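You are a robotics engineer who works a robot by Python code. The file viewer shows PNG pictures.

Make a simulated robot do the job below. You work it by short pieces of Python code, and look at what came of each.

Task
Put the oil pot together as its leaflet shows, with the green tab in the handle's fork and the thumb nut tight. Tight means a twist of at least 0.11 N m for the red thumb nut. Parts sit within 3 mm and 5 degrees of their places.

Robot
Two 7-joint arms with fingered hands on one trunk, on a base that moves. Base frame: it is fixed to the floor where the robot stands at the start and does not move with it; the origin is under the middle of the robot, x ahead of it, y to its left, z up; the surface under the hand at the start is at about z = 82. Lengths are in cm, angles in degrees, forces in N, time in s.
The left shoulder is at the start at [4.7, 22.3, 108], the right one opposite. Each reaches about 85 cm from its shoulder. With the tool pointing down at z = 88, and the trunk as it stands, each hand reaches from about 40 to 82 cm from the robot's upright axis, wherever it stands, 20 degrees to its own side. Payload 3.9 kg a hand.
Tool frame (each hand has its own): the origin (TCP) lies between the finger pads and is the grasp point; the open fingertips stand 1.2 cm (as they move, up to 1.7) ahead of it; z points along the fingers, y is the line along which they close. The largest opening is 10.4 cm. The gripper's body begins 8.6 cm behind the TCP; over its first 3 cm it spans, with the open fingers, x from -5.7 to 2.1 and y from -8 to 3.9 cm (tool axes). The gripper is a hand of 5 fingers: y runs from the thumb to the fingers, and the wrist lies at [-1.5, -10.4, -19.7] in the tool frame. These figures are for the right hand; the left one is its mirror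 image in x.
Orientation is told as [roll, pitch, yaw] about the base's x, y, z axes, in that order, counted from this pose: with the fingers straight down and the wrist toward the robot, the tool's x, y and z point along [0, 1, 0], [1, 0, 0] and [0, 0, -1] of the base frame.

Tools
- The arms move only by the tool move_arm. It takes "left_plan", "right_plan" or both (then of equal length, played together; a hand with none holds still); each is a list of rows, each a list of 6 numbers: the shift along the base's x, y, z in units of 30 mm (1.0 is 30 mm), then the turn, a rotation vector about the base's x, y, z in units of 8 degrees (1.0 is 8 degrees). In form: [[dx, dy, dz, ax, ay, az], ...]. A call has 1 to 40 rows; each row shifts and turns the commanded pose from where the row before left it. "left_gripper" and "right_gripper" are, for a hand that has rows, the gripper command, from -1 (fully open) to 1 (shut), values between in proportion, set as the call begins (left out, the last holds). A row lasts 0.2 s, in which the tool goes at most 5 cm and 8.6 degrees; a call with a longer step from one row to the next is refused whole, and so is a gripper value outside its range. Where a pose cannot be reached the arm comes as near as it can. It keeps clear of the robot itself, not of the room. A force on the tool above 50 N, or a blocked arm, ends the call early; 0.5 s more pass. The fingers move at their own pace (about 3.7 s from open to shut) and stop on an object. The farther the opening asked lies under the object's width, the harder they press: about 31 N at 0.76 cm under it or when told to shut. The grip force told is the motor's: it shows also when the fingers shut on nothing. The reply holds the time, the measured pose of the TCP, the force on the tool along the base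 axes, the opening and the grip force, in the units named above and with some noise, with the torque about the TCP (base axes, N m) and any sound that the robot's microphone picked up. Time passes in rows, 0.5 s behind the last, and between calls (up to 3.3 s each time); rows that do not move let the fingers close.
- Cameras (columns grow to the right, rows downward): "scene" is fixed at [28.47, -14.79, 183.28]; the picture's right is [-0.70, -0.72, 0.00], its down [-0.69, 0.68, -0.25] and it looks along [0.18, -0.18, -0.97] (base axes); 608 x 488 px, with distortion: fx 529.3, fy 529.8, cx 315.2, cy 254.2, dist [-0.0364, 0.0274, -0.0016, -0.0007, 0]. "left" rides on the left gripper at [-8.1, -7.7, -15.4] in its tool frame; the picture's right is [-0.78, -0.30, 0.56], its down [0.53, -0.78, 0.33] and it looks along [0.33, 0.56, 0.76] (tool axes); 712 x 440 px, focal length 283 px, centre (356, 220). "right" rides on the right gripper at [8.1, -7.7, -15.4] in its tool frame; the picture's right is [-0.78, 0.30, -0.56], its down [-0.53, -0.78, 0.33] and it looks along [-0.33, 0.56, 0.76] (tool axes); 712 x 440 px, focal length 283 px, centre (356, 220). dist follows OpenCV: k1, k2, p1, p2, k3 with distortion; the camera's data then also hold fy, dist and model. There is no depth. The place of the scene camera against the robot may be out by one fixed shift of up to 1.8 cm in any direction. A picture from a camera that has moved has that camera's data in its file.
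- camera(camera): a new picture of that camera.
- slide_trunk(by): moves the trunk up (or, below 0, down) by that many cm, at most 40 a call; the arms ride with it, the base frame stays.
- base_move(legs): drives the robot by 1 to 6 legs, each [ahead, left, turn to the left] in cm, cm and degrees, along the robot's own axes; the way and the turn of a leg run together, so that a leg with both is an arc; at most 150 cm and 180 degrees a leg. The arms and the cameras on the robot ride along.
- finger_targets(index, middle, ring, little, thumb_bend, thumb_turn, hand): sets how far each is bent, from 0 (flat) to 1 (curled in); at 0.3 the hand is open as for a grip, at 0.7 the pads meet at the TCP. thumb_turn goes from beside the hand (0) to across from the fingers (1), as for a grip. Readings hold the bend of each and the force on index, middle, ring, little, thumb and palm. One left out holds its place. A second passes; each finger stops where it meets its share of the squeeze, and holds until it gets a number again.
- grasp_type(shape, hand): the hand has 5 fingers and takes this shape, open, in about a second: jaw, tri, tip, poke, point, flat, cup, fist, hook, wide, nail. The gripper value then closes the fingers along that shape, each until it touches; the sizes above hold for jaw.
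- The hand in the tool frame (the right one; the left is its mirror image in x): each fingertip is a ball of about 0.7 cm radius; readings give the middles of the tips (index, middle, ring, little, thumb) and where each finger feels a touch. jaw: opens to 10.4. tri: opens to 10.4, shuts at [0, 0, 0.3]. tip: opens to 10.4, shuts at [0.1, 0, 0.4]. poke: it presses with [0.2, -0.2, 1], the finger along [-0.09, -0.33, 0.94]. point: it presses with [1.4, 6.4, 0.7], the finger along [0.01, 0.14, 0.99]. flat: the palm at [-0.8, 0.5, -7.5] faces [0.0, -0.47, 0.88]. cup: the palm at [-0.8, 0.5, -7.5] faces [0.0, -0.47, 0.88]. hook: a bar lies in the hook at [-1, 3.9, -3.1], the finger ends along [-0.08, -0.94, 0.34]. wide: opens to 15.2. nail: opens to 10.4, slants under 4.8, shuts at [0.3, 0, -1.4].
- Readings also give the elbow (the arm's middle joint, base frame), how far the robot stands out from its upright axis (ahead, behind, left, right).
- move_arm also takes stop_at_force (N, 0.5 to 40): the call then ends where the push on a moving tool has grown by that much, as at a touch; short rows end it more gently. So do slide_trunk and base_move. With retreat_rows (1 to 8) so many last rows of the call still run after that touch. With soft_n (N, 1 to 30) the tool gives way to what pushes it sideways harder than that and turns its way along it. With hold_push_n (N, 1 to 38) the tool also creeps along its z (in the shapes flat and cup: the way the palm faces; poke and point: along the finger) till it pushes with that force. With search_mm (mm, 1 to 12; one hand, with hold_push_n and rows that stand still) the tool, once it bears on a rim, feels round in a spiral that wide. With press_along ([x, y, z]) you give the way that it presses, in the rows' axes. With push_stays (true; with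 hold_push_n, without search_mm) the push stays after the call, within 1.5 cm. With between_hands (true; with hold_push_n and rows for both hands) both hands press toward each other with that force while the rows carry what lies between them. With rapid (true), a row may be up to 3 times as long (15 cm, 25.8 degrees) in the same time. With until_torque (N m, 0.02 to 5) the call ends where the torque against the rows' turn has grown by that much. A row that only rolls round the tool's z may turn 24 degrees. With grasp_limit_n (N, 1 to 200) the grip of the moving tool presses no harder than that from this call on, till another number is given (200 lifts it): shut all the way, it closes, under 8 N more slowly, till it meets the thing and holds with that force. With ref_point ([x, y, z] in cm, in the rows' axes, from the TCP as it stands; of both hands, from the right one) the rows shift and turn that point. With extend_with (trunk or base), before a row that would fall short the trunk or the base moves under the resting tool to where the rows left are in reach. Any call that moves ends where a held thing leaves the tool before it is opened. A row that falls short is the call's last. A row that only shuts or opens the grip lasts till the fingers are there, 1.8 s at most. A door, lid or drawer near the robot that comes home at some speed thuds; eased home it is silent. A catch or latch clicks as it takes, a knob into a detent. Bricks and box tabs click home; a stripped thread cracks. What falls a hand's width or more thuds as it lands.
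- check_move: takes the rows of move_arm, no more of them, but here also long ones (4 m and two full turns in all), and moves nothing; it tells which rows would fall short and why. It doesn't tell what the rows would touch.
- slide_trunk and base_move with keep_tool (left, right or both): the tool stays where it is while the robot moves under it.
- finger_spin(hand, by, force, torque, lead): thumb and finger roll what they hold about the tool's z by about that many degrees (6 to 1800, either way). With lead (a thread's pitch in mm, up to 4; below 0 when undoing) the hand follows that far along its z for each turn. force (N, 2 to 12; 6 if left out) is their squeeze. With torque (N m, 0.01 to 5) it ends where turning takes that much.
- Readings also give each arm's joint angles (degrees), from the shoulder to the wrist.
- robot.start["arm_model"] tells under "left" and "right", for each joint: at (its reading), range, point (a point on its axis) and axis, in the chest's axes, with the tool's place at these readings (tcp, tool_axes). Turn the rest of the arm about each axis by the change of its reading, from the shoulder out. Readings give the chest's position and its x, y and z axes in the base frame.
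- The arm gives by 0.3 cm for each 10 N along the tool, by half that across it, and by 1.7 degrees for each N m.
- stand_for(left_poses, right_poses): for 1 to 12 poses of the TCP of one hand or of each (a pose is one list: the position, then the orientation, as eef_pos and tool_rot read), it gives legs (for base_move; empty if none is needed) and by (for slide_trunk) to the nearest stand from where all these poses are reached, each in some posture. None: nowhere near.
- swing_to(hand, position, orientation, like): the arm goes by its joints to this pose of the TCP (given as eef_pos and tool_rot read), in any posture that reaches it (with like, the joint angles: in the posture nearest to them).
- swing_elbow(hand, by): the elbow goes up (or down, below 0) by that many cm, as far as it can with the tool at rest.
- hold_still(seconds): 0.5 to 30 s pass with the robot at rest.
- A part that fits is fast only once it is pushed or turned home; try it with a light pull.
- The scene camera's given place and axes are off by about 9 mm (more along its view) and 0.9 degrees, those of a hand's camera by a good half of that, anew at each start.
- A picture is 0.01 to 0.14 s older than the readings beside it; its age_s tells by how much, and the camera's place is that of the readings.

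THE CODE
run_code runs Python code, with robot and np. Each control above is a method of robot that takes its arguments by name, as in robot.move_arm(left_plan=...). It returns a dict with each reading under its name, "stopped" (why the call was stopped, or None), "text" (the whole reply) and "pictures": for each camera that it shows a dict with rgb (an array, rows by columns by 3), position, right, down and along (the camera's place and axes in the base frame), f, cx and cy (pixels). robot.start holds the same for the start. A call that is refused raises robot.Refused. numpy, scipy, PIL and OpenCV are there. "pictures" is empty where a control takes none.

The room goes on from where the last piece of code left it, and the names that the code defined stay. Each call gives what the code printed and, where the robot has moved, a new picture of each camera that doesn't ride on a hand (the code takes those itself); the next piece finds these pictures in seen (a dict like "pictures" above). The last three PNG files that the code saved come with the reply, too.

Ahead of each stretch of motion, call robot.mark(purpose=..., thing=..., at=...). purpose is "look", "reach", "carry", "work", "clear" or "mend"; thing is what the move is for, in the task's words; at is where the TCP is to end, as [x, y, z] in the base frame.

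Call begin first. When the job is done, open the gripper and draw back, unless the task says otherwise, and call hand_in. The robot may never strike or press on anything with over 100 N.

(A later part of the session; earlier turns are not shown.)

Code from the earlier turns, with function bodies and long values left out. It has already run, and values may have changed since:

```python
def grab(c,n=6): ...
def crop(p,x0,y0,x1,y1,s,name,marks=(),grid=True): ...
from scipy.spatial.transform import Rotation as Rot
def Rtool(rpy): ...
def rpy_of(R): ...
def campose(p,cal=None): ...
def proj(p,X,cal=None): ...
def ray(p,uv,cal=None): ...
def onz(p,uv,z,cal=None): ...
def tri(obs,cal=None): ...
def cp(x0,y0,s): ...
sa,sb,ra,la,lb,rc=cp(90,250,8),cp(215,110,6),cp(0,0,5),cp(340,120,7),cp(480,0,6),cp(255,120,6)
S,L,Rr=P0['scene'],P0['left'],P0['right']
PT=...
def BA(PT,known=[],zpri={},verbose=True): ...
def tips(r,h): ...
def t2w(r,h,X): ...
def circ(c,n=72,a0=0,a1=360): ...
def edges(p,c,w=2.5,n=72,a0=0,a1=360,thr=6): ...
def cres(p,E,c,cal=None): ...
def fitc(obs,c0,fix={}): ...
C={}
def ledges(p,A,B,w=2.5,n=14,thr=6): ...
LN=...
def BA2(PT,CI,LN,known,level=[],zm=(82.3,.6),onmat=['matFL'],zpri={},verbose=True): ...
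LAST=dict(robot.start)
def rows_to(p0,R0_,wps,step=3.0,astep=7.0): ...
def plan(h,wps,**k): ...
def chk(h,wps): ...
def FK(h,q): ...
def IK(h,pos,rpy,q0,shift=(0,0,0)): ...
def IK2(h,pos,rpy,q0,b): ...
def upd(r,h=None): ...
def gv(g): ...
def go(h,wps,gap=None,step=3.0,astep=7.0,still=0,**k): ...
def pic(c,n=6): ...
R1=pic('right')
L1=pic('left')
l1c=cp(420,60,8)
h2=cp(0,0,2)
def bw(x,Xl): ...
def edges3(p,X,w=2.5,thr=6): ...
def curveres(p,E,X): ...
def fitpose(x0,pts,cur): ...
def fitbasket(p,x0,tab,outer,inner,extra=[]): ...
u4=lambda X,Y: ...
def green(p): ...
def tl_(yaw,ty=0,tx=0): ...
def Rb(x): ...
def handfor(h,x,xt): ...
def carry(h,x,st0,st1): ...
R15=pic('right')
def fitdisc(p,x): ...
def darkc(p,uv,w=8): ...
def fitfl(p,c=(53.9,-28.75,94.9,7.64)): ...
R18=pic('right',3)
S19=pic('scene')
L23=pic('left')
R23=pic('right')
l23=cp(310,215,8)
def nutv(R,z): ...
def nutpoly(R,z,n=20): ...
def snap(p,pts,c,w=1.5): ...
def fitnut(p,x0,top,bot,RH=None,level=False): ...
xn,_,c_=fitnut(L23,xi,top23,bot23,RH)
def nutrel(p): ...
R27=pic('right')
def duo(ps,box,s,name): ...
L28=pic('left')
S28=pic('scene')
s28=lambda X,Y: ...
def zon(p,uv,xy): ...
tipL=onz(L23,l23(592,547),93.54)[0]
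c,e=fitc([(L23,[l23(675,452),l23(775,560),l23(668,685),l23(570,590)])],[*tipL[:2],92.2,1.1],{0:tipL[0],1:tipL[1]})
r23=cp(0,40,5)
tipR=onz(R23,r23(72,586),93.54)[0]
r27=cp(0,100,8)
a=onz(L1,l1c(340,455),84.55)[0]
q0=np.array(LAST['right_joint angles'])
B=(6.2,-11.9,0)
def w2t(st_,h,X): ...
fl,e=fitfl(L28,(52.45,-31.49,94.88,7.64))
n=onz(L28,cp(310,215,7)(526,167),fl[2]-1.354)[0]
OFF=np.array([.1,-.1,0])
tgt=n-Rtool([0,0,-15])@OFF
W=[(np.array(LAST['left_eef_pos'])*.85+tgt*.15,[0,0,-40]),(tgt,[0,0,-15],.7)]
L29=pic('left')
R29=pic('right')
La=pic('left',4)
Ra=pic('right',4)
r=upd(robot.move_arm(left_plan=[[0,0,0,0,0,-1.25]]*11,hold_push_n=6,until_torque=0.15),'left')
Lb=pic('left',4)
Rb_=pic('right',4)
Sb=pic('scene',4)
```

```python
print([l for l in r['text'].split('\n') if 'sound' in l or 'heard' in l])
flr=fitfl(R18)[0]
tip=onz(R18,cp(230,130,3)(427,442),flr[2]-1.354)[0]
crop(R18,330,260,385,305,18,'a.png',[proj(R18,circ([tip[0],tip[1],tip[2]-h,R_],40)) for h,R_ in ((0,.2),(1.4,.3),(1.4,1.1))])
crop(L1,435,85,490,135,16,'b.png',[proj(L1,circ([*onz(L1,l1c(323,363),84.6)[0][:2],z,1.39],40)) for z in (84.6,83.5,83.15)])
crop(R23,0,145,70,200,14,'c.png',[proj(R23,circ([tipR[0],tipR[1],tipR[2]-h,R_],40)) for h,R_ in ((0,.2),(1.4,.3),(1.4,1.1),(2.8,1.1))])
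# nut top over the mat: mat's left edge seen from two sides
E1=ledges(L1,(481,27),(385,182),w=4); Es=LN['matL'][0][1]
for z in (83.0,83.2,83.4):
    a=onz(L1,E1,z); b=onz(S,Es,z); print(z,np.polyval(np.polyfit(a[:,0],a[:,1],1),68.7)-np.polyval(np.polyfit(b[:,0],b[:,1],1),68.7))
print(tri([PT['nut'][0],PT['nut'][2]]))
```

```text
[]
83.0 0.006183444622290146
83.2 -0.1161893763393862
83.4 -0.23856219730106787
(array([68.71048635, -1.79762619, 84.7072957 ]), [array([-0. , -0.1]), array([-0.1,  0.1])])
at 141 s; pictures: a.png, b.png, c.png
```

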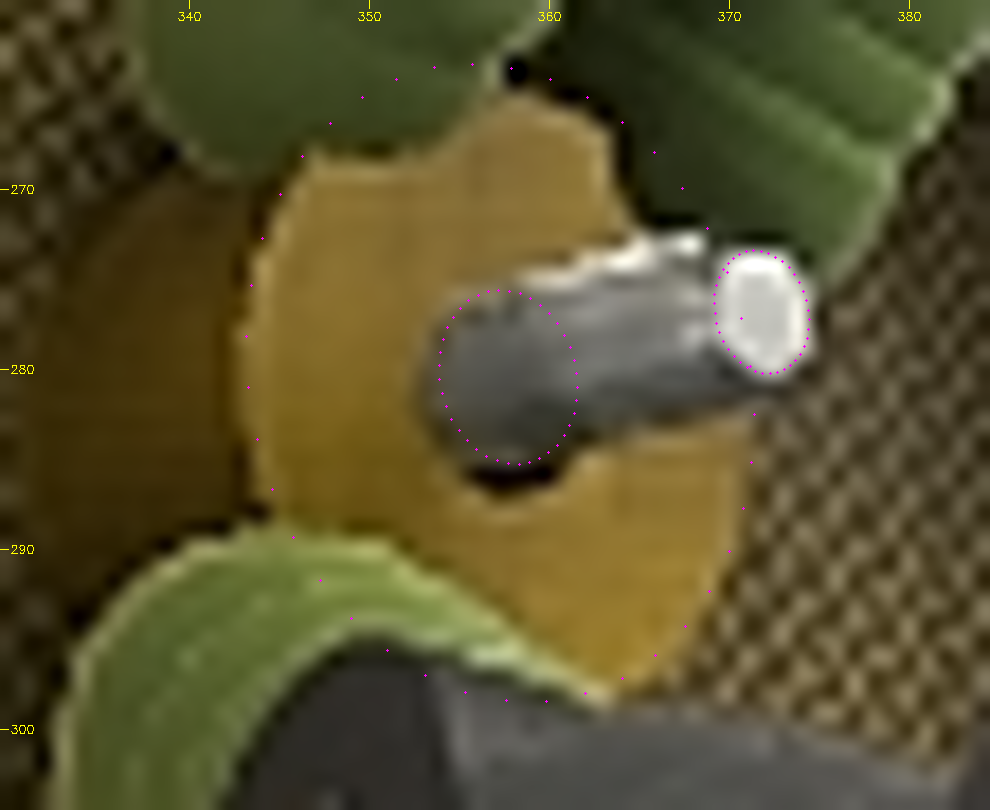

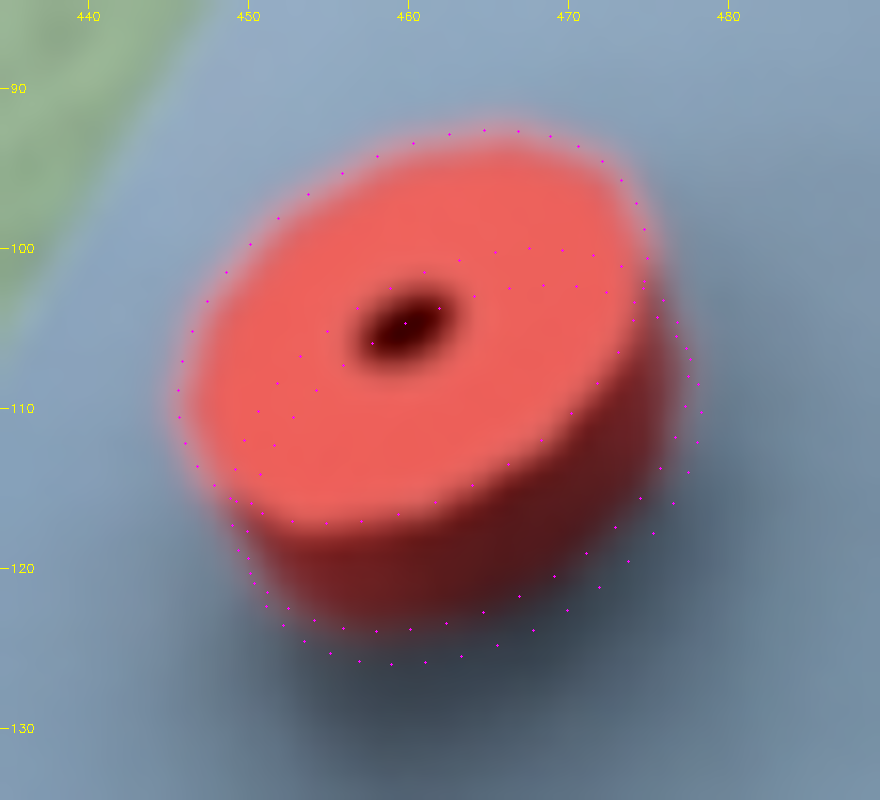

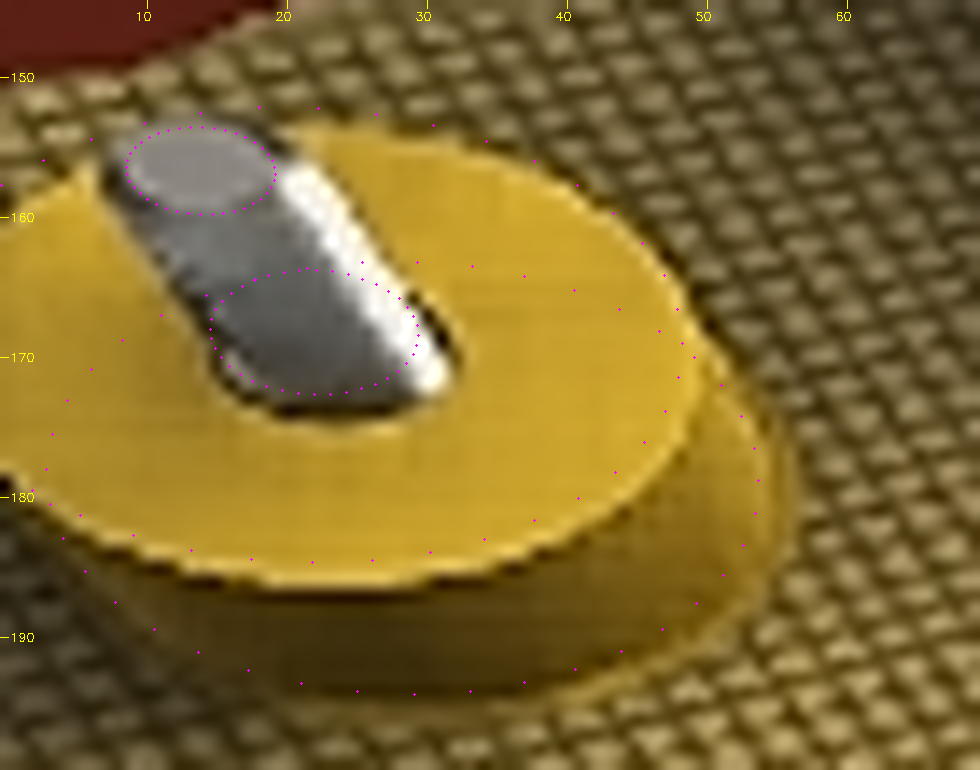

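```python
robot.mark(purpose='clear',thing='red thumb nut',at=[50,-6,105])
p=np.array(LAST['left_eef_pos'])
W=[(p+[0,0,3],None,1.5),(p+[0,1.5,7.5],[0,0,-62]),([51,-19,104],[0,0,-60]),([50,-6,105],None)]
t=chk('left',W); assert t.startswith('every'),t
r=upd(robot.move_arm(left_plan=[[0]*6]*3+plan('left',W),left_gripper=gv(4.4)),'left')
L30=pic('left');R30=pic('right');S30=pic('scene')
c=C['lid'].copy()
for it in range(2): c,e=fitc([(q,edges(q,c,2)) for q in (R30,S30)],c)
print('lid',c,e); lid0=c
print('knob',fitc([(R30,edges(R30,[c[0],c[1],87.1,1.35],2))],[c[0],c[1],87.1,1.35],{0:c[0],1:c[1]}))
fl=np.array([52.47,-31.55,94.9,7.64])
for it in range(2): fl,e=fitc([(q,edges(q,fl,2.5)) for q in (R30,S30,L30)],fl,{3:7.64})
print('flange',fl,e)
crop(S30,225,110,375,300,6,'a.png'); crop(L30,0,0,712,440,2,'b.png')
crop(L28,375,80,430,135,14,'c.png',[proj(L28,circ([c[0],c[1],z,R_],40)) for z,R_ in ((87.15,1.35),(86.2,1.45))])
```

```text
left t 146.0 pos [49.89, -5.92, 105.02] rot [0.0, -0.1, -60.3] F [0.0, 0.0, -0.5] T [0.0, -0.02, 0.04] gap 4.27 grip 0.0 ff [0.0, 0.1, 0.0, 0.1, 0.1, 0.0]
{"left joints allow a turn about the tool's z of": [160.0, -190.0]}
lid [ 60.63159343 -47.65378425  84.03901684   7.2504767 ] 0.15152546278885298
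knob (array([ 60.63159343, -47.65378425,  86.96167287,   1.43925818]), np.float64(0.2913329994343163))
flange [ 52.40347521 -31.65904378  94.89059231   7.64      ] 0.38474471958823253
at 146 s; pictures: scene, a.png, b.png, c.png
```

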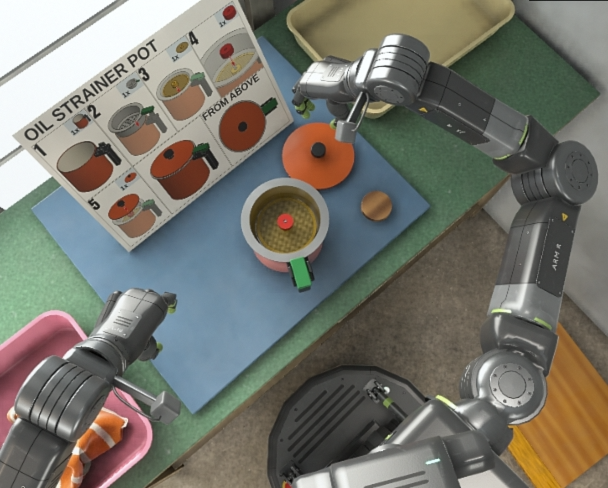

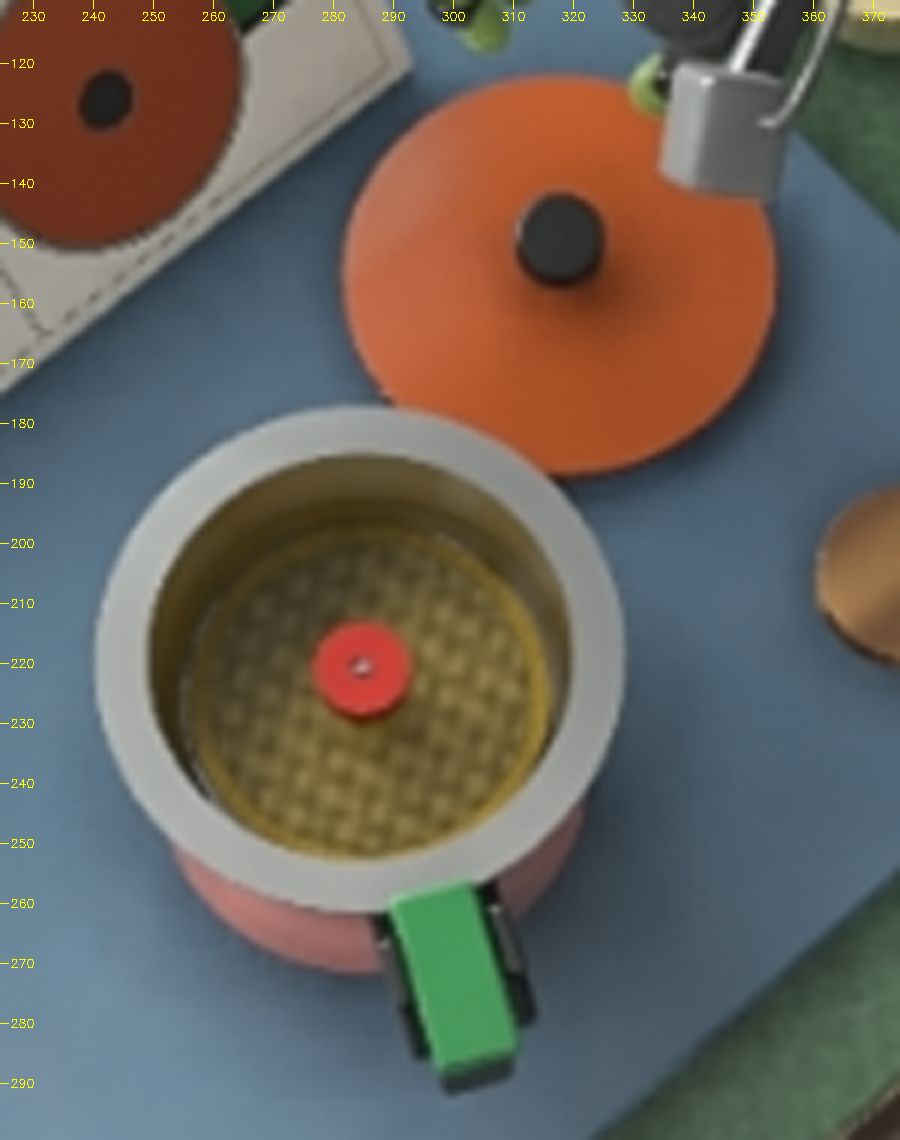

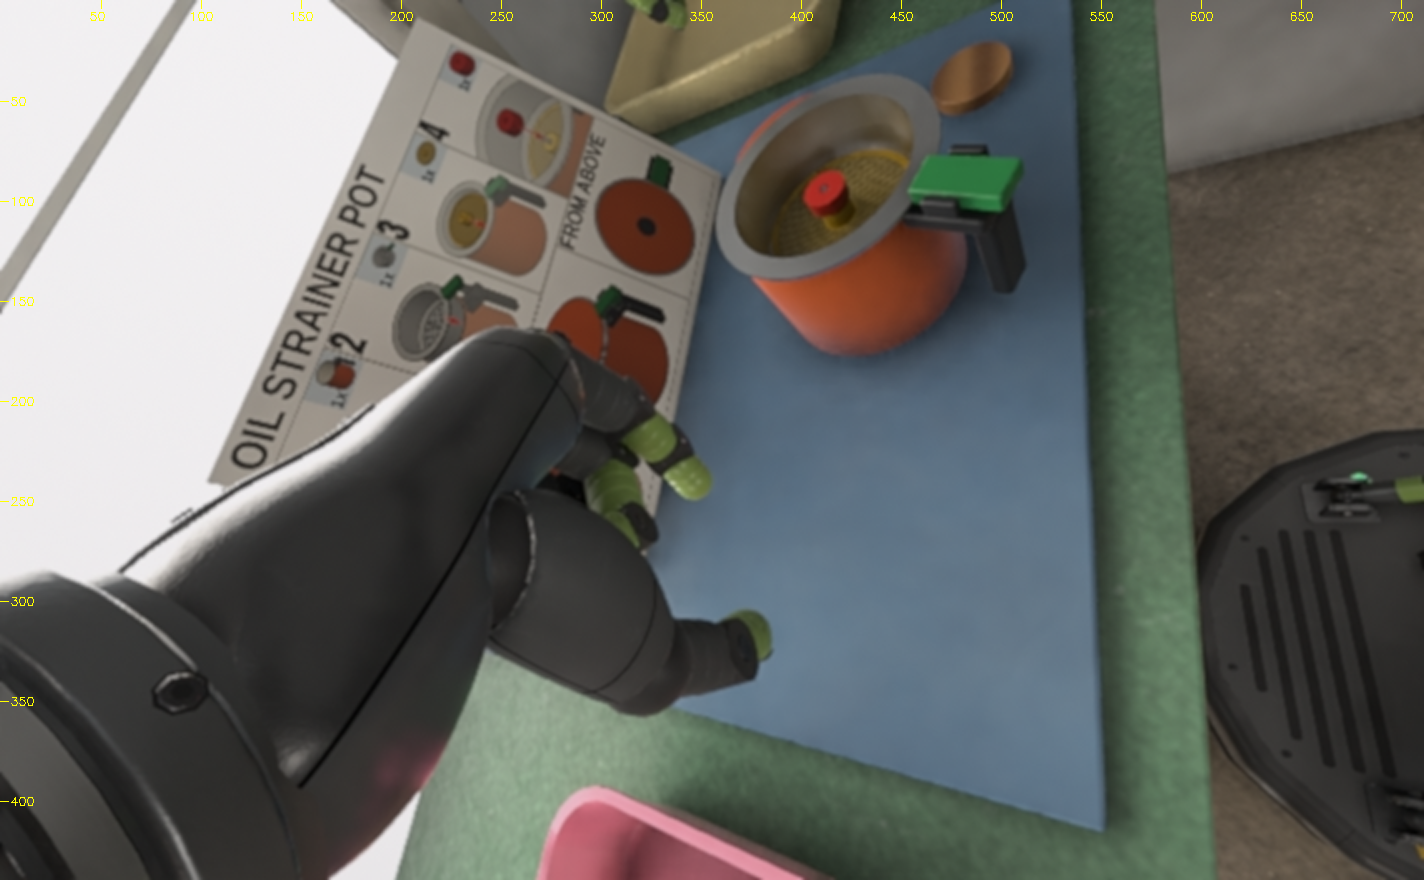

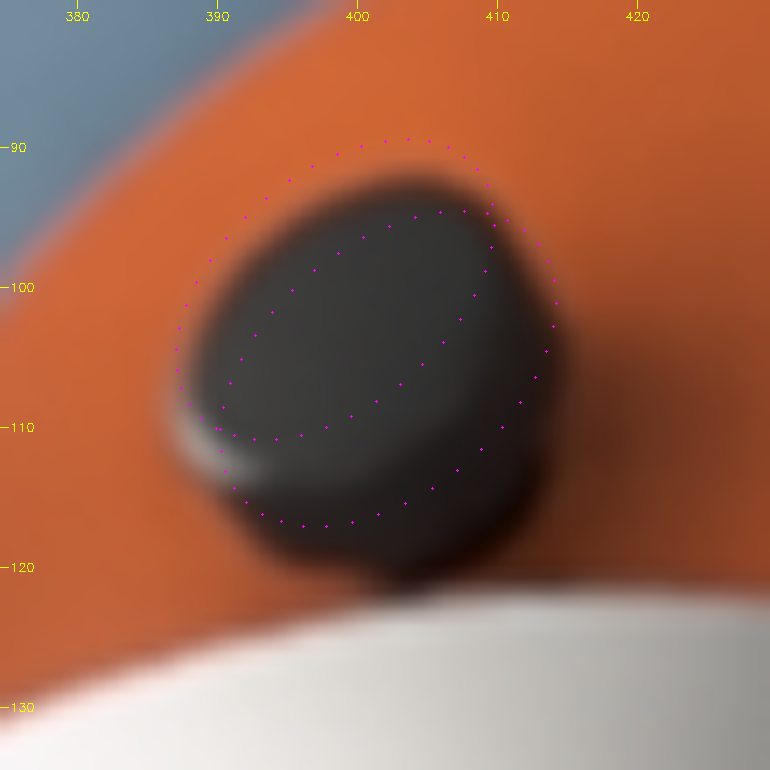

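```python
crop(L30,385,70,445,125,14,'b.png')
robot.mark(purpose='reach',thing='lid',at=[60.55,-47.5,86.9])
W=[([60.55,-47.5,93],[0,0,14],2.7),([60.55,-47.5,89.3],None,1.4)]
t=chk('right',W+[([60.55,-47.5,86.8],None)]); assert t.startswith('every'),t
r=go('right',W,gap=4.5)
R31=pic('right')
c=np.array([60.58,-47.5,84.25,7.21])
for w in (4,2,1.5): c,e=fitc([(R31,edges(R31,c,w))],c,{3:7.21})
print(c,e)
crop(R31,270,210,420,360,7,'a.png',[proj(R31,circ([c[0],c[1],z,R_],40)) for z,R_ in ((c[2]+2.8,1.38),(c[2]+1.8,1.45))])
```

```text
right t 147.6 pos [60.44, -47.53, 89.46] rot [0.2, -0.2, 14.2] F [-0.5, 0.2, 0.8] T [-0.02, -0.01, 0.02] gap 4.38 grip 0.0 ff [0.0, 0.0, 0.0, 0.0, 0.1, 0.0]
{"right joints allow a turn about the tool's z of": [340.0, 0.0]}
[ 60.58595014 -47.59307626  84.1928677    7.21      ] 0.09575750256824907
at 148 s; pictures: scene, b.png, a.png
```

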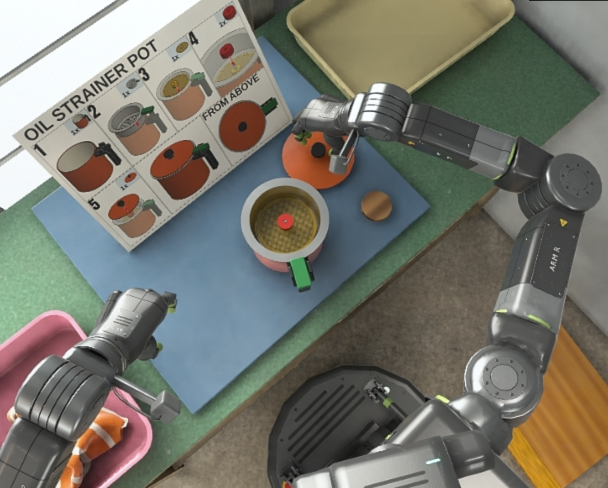

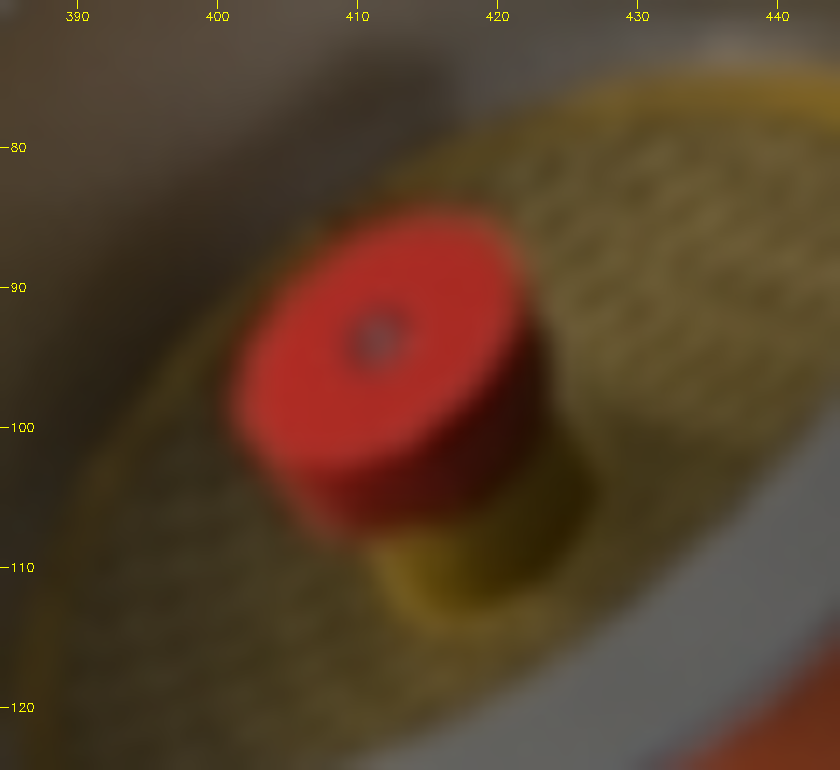

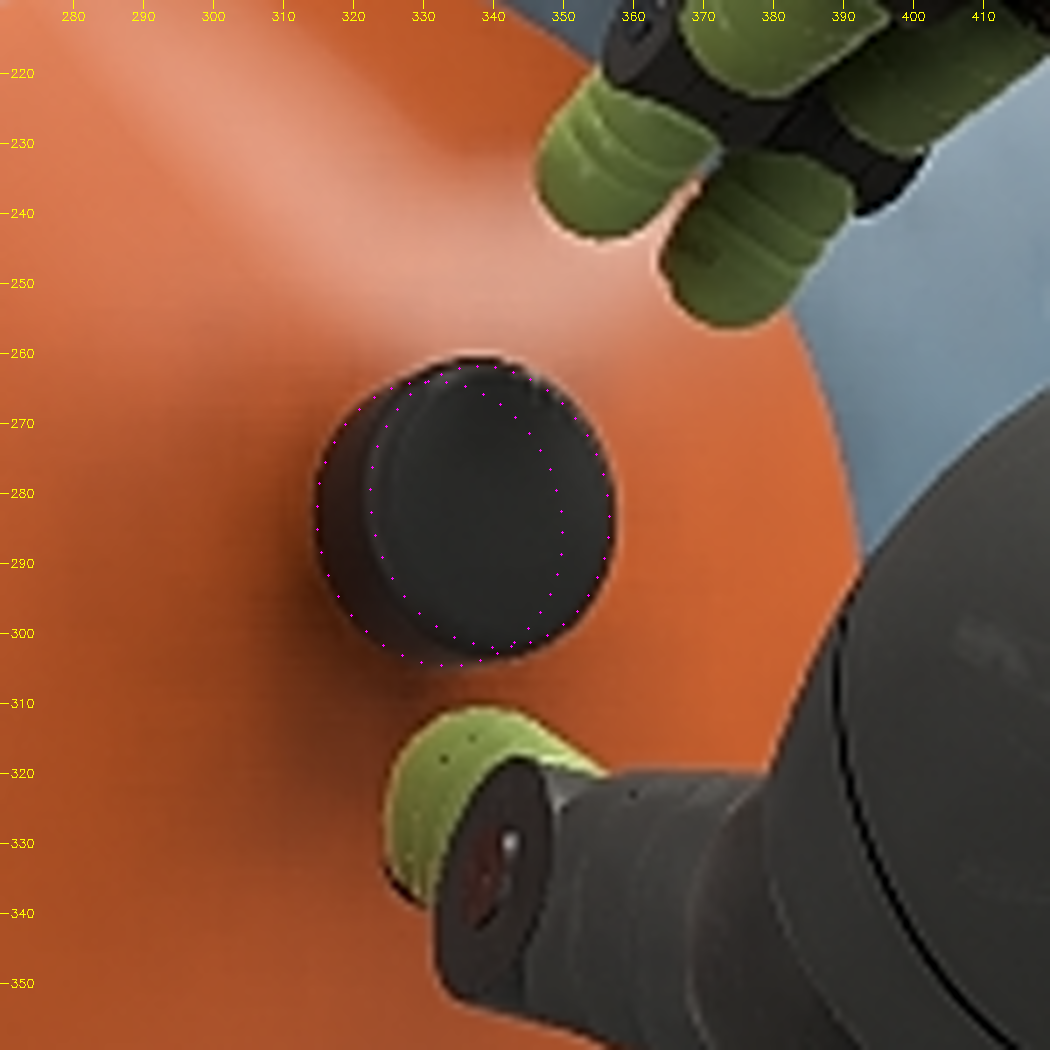

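```python
lid1=c.copy()
r=go('right',[([60.55,-47.57,86.82],[0,0,13.5],.8)])
r=upd(robot.move_arm(right_plan=[[0]*6]*5,right_gripper=1,grasp_limit_n=18),'right')
R32=pic('right')
crop(R32,220,170,440,410,4,'a.png',[proj(R32,circ(lid1))])
```

```text
right t 149.6 pos [60.7, -47.59, 87.06] rot [-0.3, 0.3, 13.2] F [0.3, -0.1, 0.4] T [-0.01, 0.0, 0.01] gap 4.38 grip 0.0 ff [0.1, 0.0, 0.0, 0.1, 0.0, 0.0]
{"right joints allow a turn about the tool's z of": [340.0, 0.0]}
right t 152.0 pos [60.61, -47.61, 86.87] rot [-0.3, 0.2, 13.2] F [-0.6, -0.7, 0.1] T [-0.01, -0.01, -0.02] gap 2.27 grip 12.9 ff [5.0, 5.6, 0.0, 0.0, 11.2, 0.0]
{'left_mean force': [0.08, 0.06, -0.01], 'right_mean force': [0.07, 0.24, 0.09], 'right_touch': [[0.73, 1.24, 0.38], [-0.72, 1.25, 0.37], None, None, [0.01, -1.53, 0.28]], "right joints allow a turn about the tool's z of": [340.0, 0.0]}
at 152 s; pictures: scene, a.png
```

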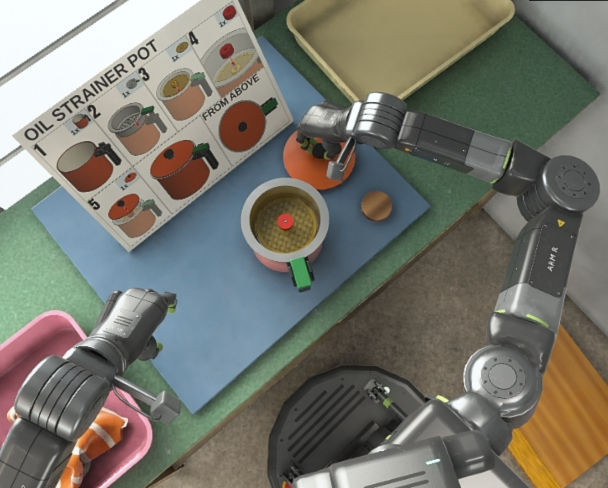

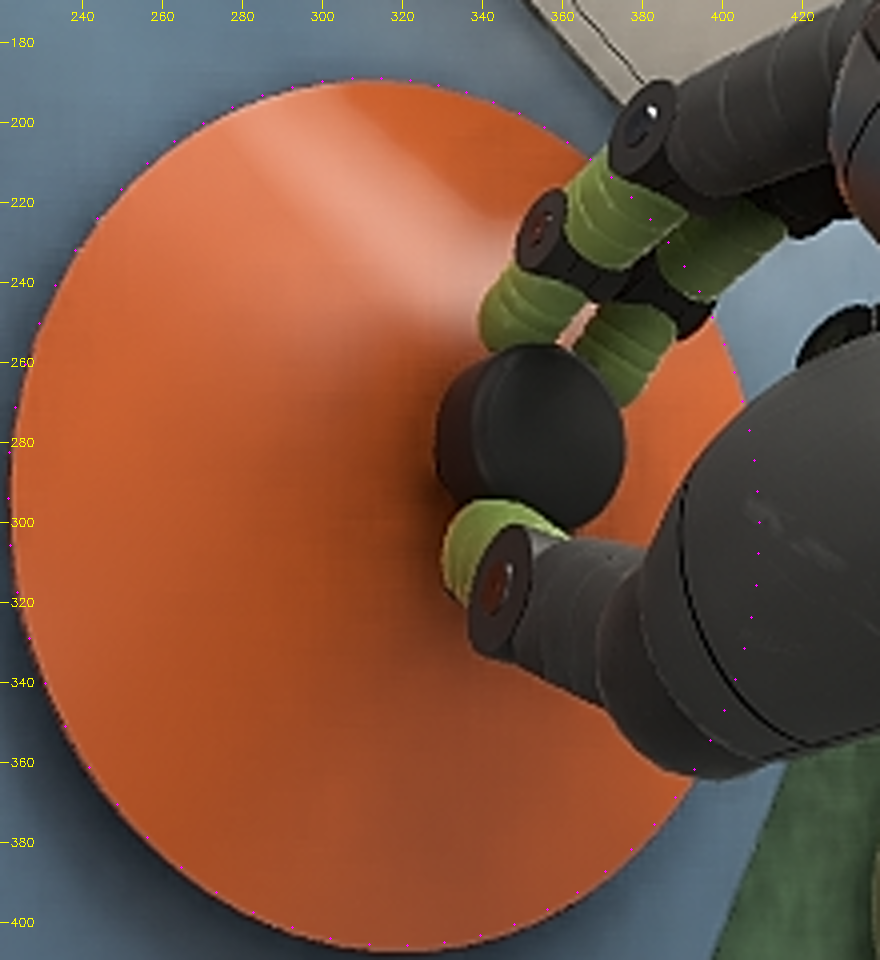

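```python
robot.mark(purpose='carry',thing='lid',at=[52.4,-31.65,97.8])
p=np.array(LAST['right_eef_pos'])
W=[(p+[0,0,1],None,1),([60.3,-47.2,98],[0,0,11],2.5),([58.5,-43.5,101.3],None,2.5),([52.42,-31.65,100.1],[0,0,13],2.3)]
t=chk('right',W); assert t.startswith('every'),t
r=go('right',W)
R33=pic('right');L33=pic('left');S33=pic('scene')
xl=carry('right',np.r_[lid1[:3],0,0,0],R32['st'],r); xl[5]=0; print(xl.round(2))
for w in (5,3,2): xl,e=fitpose(xl,[],[(q,[0,0,0,7.21],edges3(q,bw(xl,circ([0,0,0,7.21],60)),w)) for q in (R33,L33,S33)]); xl[5]=0
print(xl.round(2),e)
for q in (R33,L33,S33):
    print(q['name'],fitc([(q,edges(q,[*xl[:3],7.21],2.5))],[*xl[:3],7.21],{3:7.21,2:xl[2]}),fitc([(q,edges(q,fl,2.5))],fl,{3:7.64,2:94.89}))
crop(R33,180,160,450,440,4,'a.png',[proj(R33,bw(xl,circ([0,0,0,7.21]))),proj(R33,circ(fl))])
crop(L33,330,0,530,190,5,'b.png',[proj(L33,bw(xl,circ([0,0,0,7.21]))),proj(L33,circ(fl))])
```

```text
right t 155.5 pos [52.49, -31.52, 99.9] rot [0.0, -0.2, 13.0] F [-0.2, -0.4, -0.5] T [0.02, -0.07, -0.01] gap 1.88 grip 18.0 ff [8.5, 9.7, 0.1, 0.0, 16.9, 0.0]
{'right_touch': [[0.64, 1.19, 0.39], [-0.59, 1.33, 0.35], None, None, [0.07, -1.47, 0.28]], "right joints allow a turn about the tool's z of": [320.0, -30.0]}
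[ 52.48 -31.49  97.22   0.38  -0.32   0.  ]
[ 5.253e+01 -3.147e+01  9.686e+01 -3.200e-01  9.000e-02  0.000e+00] 0.46521891162676
right (array([ 52.51868501, -31.53942695,  96.86433866,   7.21      ]), np.float64(0.8495421135752194)) (array([ 52.54944738, -31.68634754,  94.89      ,   7.64      ]), np.float64(0.46824691400502183))
left (array([ 52.48443135, -31.37661728,  96.86433866,   7.21      ]), np.float64(0.43616811022137103)) (array([ 52.46351761, -31.51234147,  94.89      ,   7.64      ]), np.float64(0.2883257432959472))
scene (array([ 52.54361282, -31.49116464,  96.86433866,   7.21      ]), np.float64(0.3287943419808116)) (array([ 52.55615313, -31.63983863,  94.89      ,   7.64      ]), np.float64(0.43812920557444035))
at 155 s; pictures: scene, a.png, b.png
```

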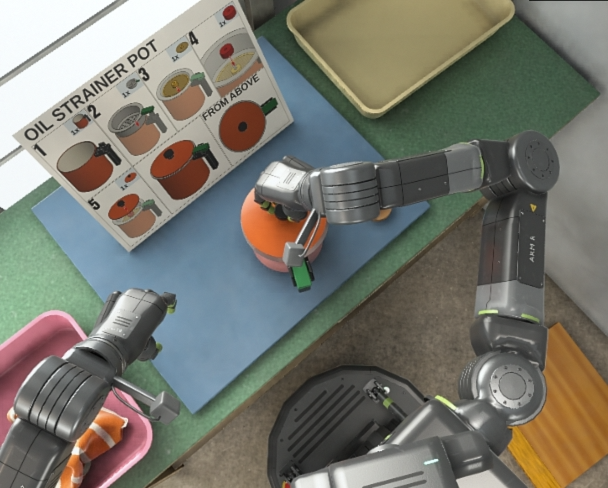

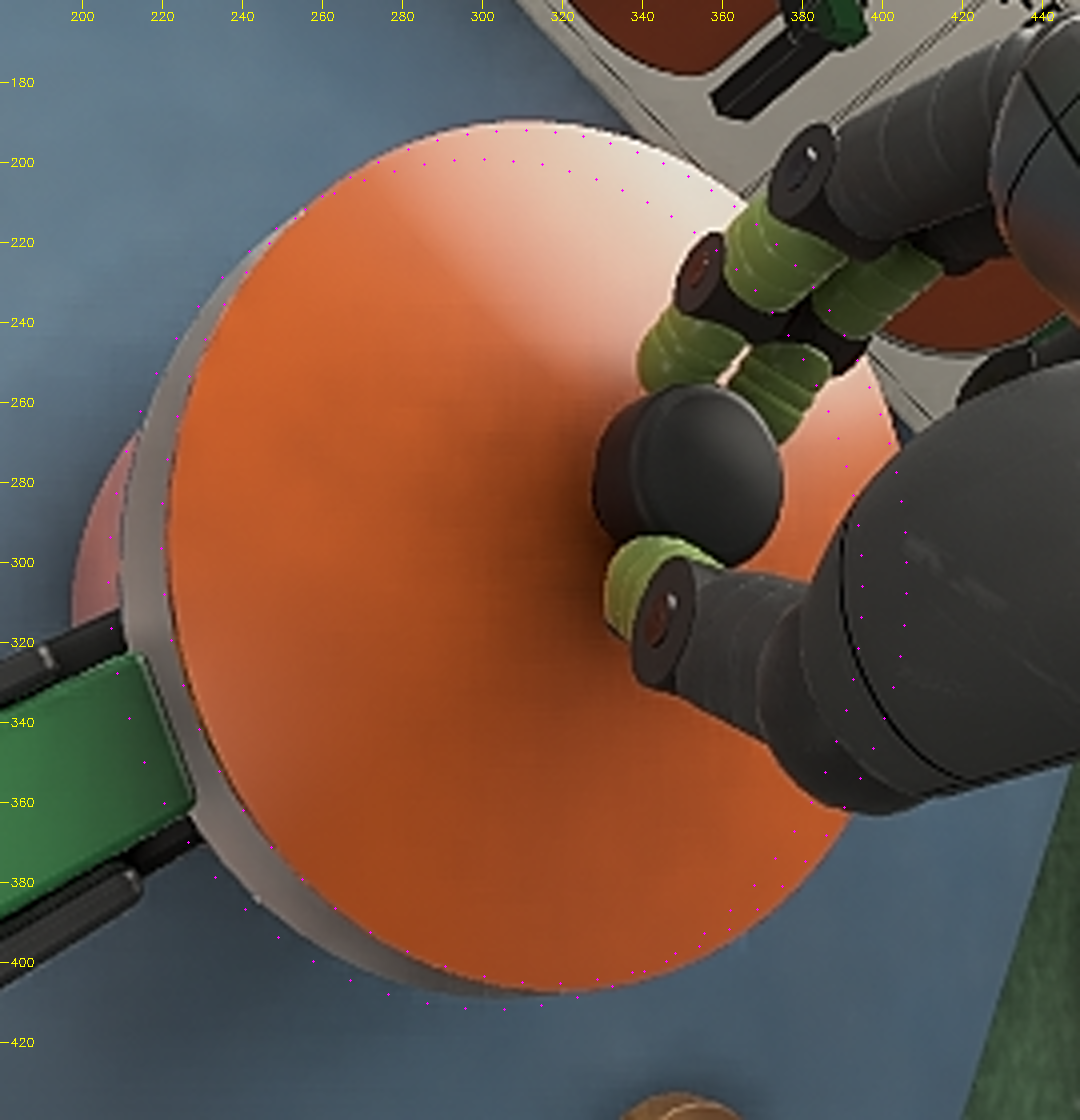

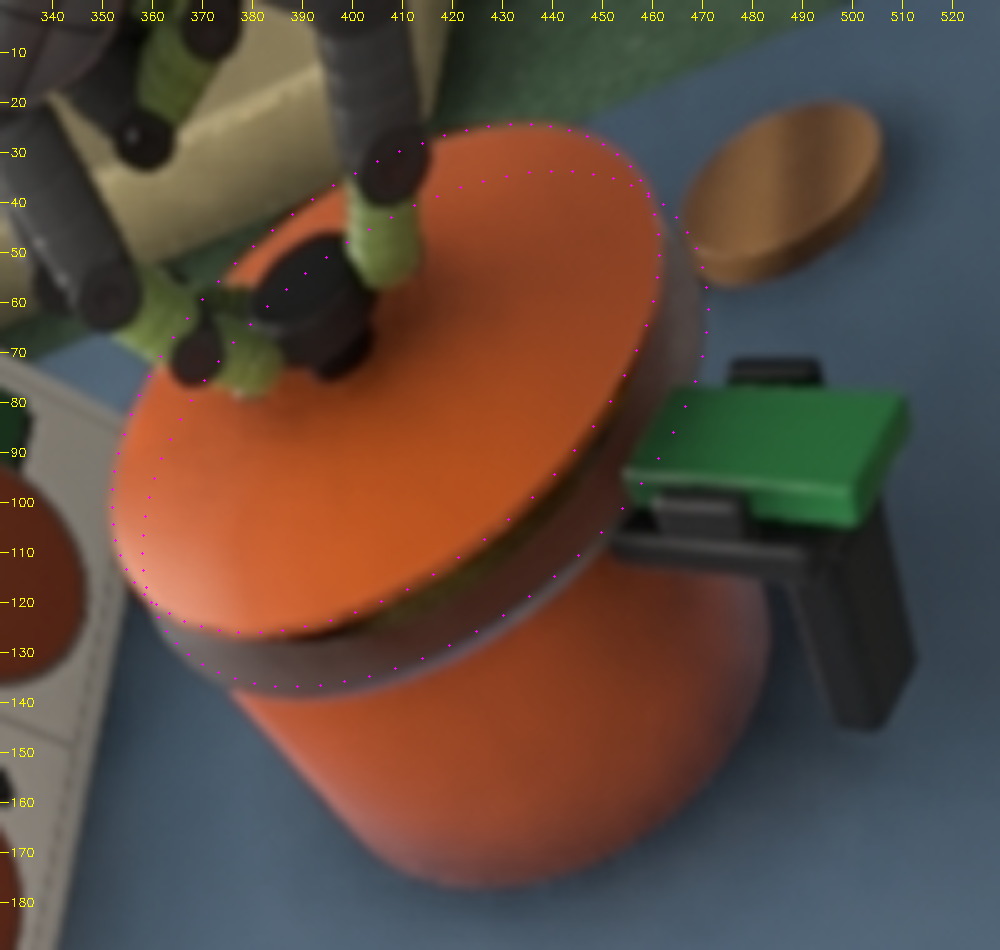

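```python
a=np.array([52.5,-31.5,97.15,7.21])
for w in (3,1.5): a,e=fitc([(R33,edges(R33,a,w))],a,{3:7.21})
b=np.array([52.55,-31.68,94.95,7.64])
for w in (2,1.5): b,e2=fitc([(R33,edges(R33,b,w,a0=85,a1=215))],b,{3:7.64})
print(a,e,b,e2)
d=np.clip((np.array([0,-.145])+(b-a)[:2])/2,-.25,.25); print(d)
p=np.array(LAST['right_eef_pos'])
r=go('right',[(p+[d[0],d[1],-.45],None,.3),(p+[d[0],d[1],-2.35],None,.21)],stop_at_force=3.5,still=2)
R34=pic('right');L34=pic('left');S34=pic('scene')
crop(R34,180,160,450,440,4,'a.png'); crop(L34,330,0,530,190,5,'b.png')
```

```text
[ 52.4940709  -31.48299421  97.25978929   7.21      ] 0.2672055269032221 [ 52.59560542 -31.68514668  94.90434746   7.64      ] 0.11331431142000098
[ 0.05076726 -0.17357624]
right t 158.4 pos [52.45, -31.77, 98.1] rot [0.1, -0.2, 13.1] F [0.9, -0.4, -1.0] T [-0.02, -0.02, 0.0] gap 1.86 grip 18.2 ff [7.9, 9.8, 0.0, 0.0, 16.7, 0.0]
STOPPED stopped in row 12 (right hand): the force on the tool changed by as much as was asked; the commanded pose now lies on the row's line, as far along as the tool got
{'right_touch': [[0.69, 1.16, 0.46], [-0.71, 1.2, 0.45], None, None, [0.0, -1.5, 0.29]], "right joints allow a turn about the tool's z of": [320.0, -30.0], 'stopped in row 12 (right hand)': "the force on the tool changed by as much as was asked; the commanded pose now lies on the row's line, as far along as the tool got"}
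at 158 s; pictures: scene, a.png, b.png
```

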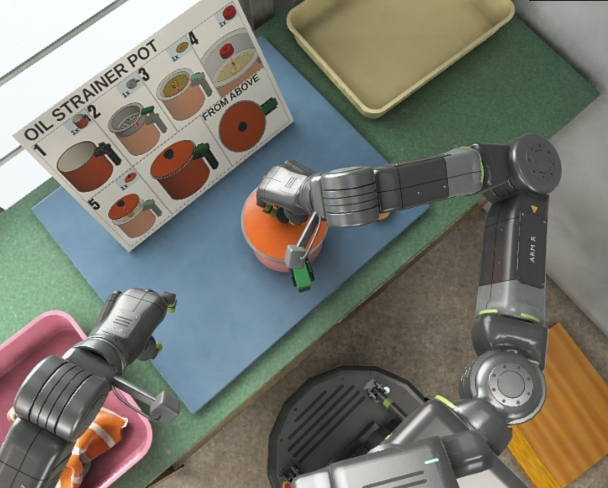

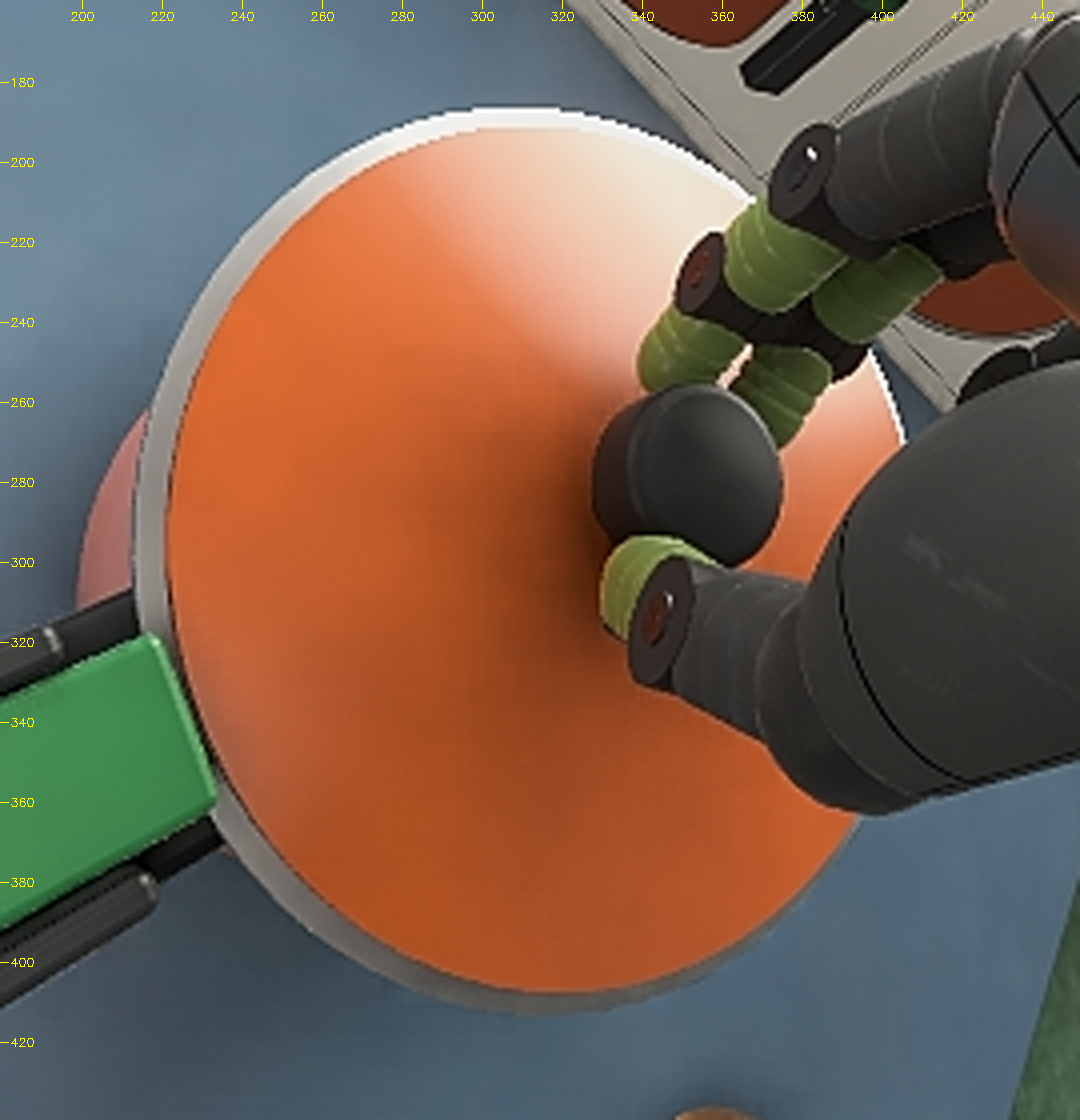

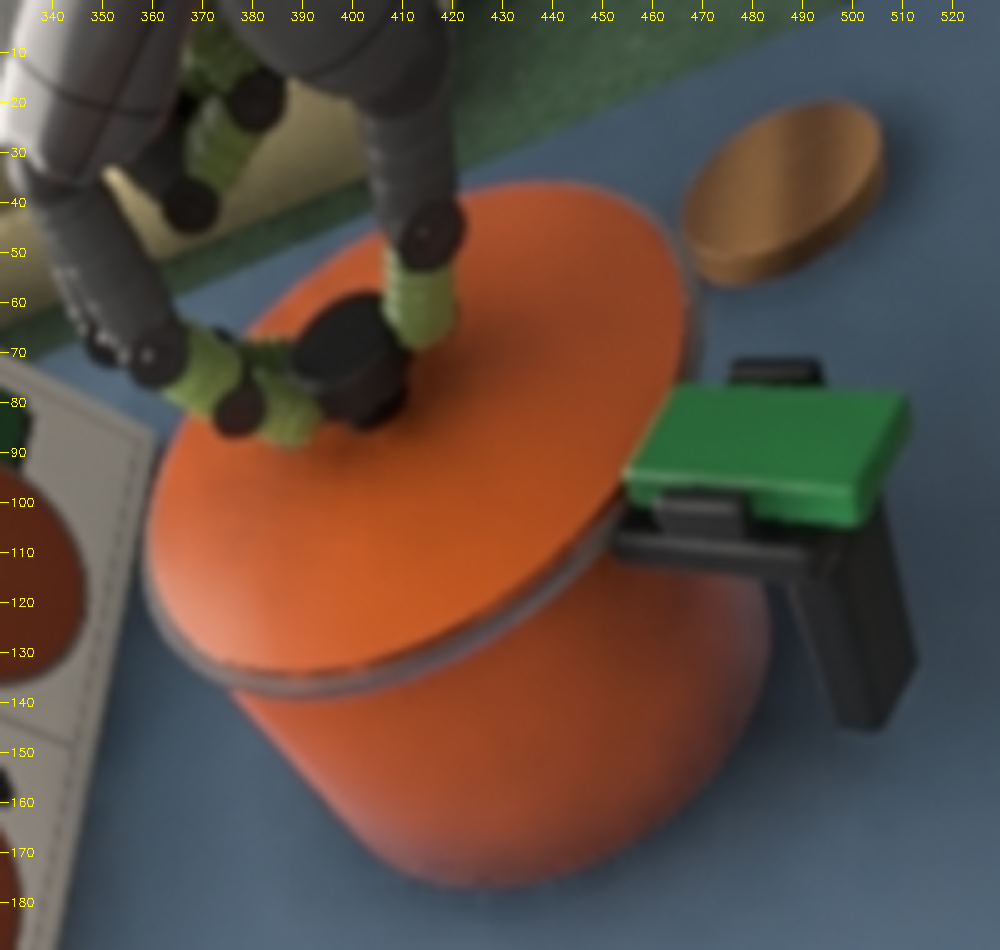

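```python
pc=np.array([53.9,-28.87,94.7,6.96])
for it in range(2): pc,e=fitc([(p,edges(p,pc,1.5)) for p in (S,L,Rr,R1)],pc)
print('pot0',pc)
ob=[(S,[sb(345,1005),sb(250,985),sb(440,985),sb(190,930)]),(L,[lb(410,1182),lb(250,1155),lb(550,1155),lb(165,1085)]),(Rr,[ra(1115,1081),ra(1000,1062),ra(1230,1045),ra(1295,985)]),(R1,[h2(200,399),h2(100,378),h2(290,378),h2(328,340)])]
pb,e=fitc(ob,[pc[0],pc[1],83.4,6.8],{0:pc[0],1:pc[1]}); print('bottom',pb,e)
def botfit(q,c,half=70):
    t,_=campose(q); az=np.degrees(np.arctan2(t[1]-c[1],t[0]-c[0])); c=np.array([c[0],c[1],pb[2],pb[3]])
    for w in (3,1.5): E=edges(q,c,w,n=40,a0=az-half,a1=az+half); c,e=fitc([(q,E)],c,{2:pb[2],3:pb[3]})
    return c,e
for nm,q in (('S',S),('S19',S19),('R15',R15),('S30',S30),('L30',L30),('S34',S34),('L34',L34),('R34',R34)):
    c0_=pc if nm in('S','S19','R15') else fl
    cb,e=botfit(q,c0_,35 if nm[0]=='R' else 60)
    f_=np.array([c0_[0],c0_[1],94.89,7.64])
    if nm=='R34': f_[:2]=[52.55,-31.7]
    for w in (2,1.2): f_,e2=fitc([(q,edges(q,f_,w))],f_,{2:94.89,3:7.64})
    print(nm,'pot',cb[:2].round(2),round(e,2),'flange',f_[:2].round(2),round(e2,2))
r34=cp(180,160,4)
a,e=fitc([(R34,[r34(530,127),r34(167,540),r34(565,992),r34(895,440)])],[52.5,-31.7,95.3,7.21],{3:7.21})
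b,e=fitc([(R34,[r34(520,106),r34(134,550),r34(555,1014),r34(906,435)])],[52.5,-31.7,94.9,7.64],{3:7.64})
print(fitc([(R34,edges(R34,a,1.3))],a,{3:7.21}),fitc([(R34,edges(R34,b,1.3))],b,{3:7.64}))
crop(S34,230,165,345,300,8,'a.png')
```

```text
pot0 [ 53.83465745 -28.85527411  94.66524836   6.95404936]
bottom [ 53.83465745 -28.85527411  82.88420914   6.83778958] 0.3335393169961055
S pot [ 53.73 -28.89] 0.11 flange [ 54.11 -29.  ] 0.27
S19 pot [ 53.72 -28.89] 0.19 flange [ 53.86 -28.85] 0.19
R15 pot [ 53.69 -28.77] 0.14 flange [ 53.92 -28.66] 0.13
S30 pot [ 52.6  -31.49] 0.17 flange [ 52.5  -31.63] 0.1
L30 pot [ 52.71 -31.9 ] 0.19 flange [ 52.47 -31.77] 0.32
S34 pot [ 52.6  -31.49] 0.19 flange [ 52.51 -31.65] 0.24
L34 pot [ 52.72 -31.54] 0.15 flange [ 52.4 -31.4] 0.27
R34 pot [ 52.74 -31.4 ] 0.09 flange [ 52.56 -31.62] 0.28
(array([ 52.45007335, -31.60451215,  95.40417622,   7.21      ]), np.float64(0.2476508545764245)) (array([ 52.54661584, -31.58475864,  95.11778001,   7.64      ]), np.float64(0.12659630251686765))
at 158 s; pictures: a.png
```

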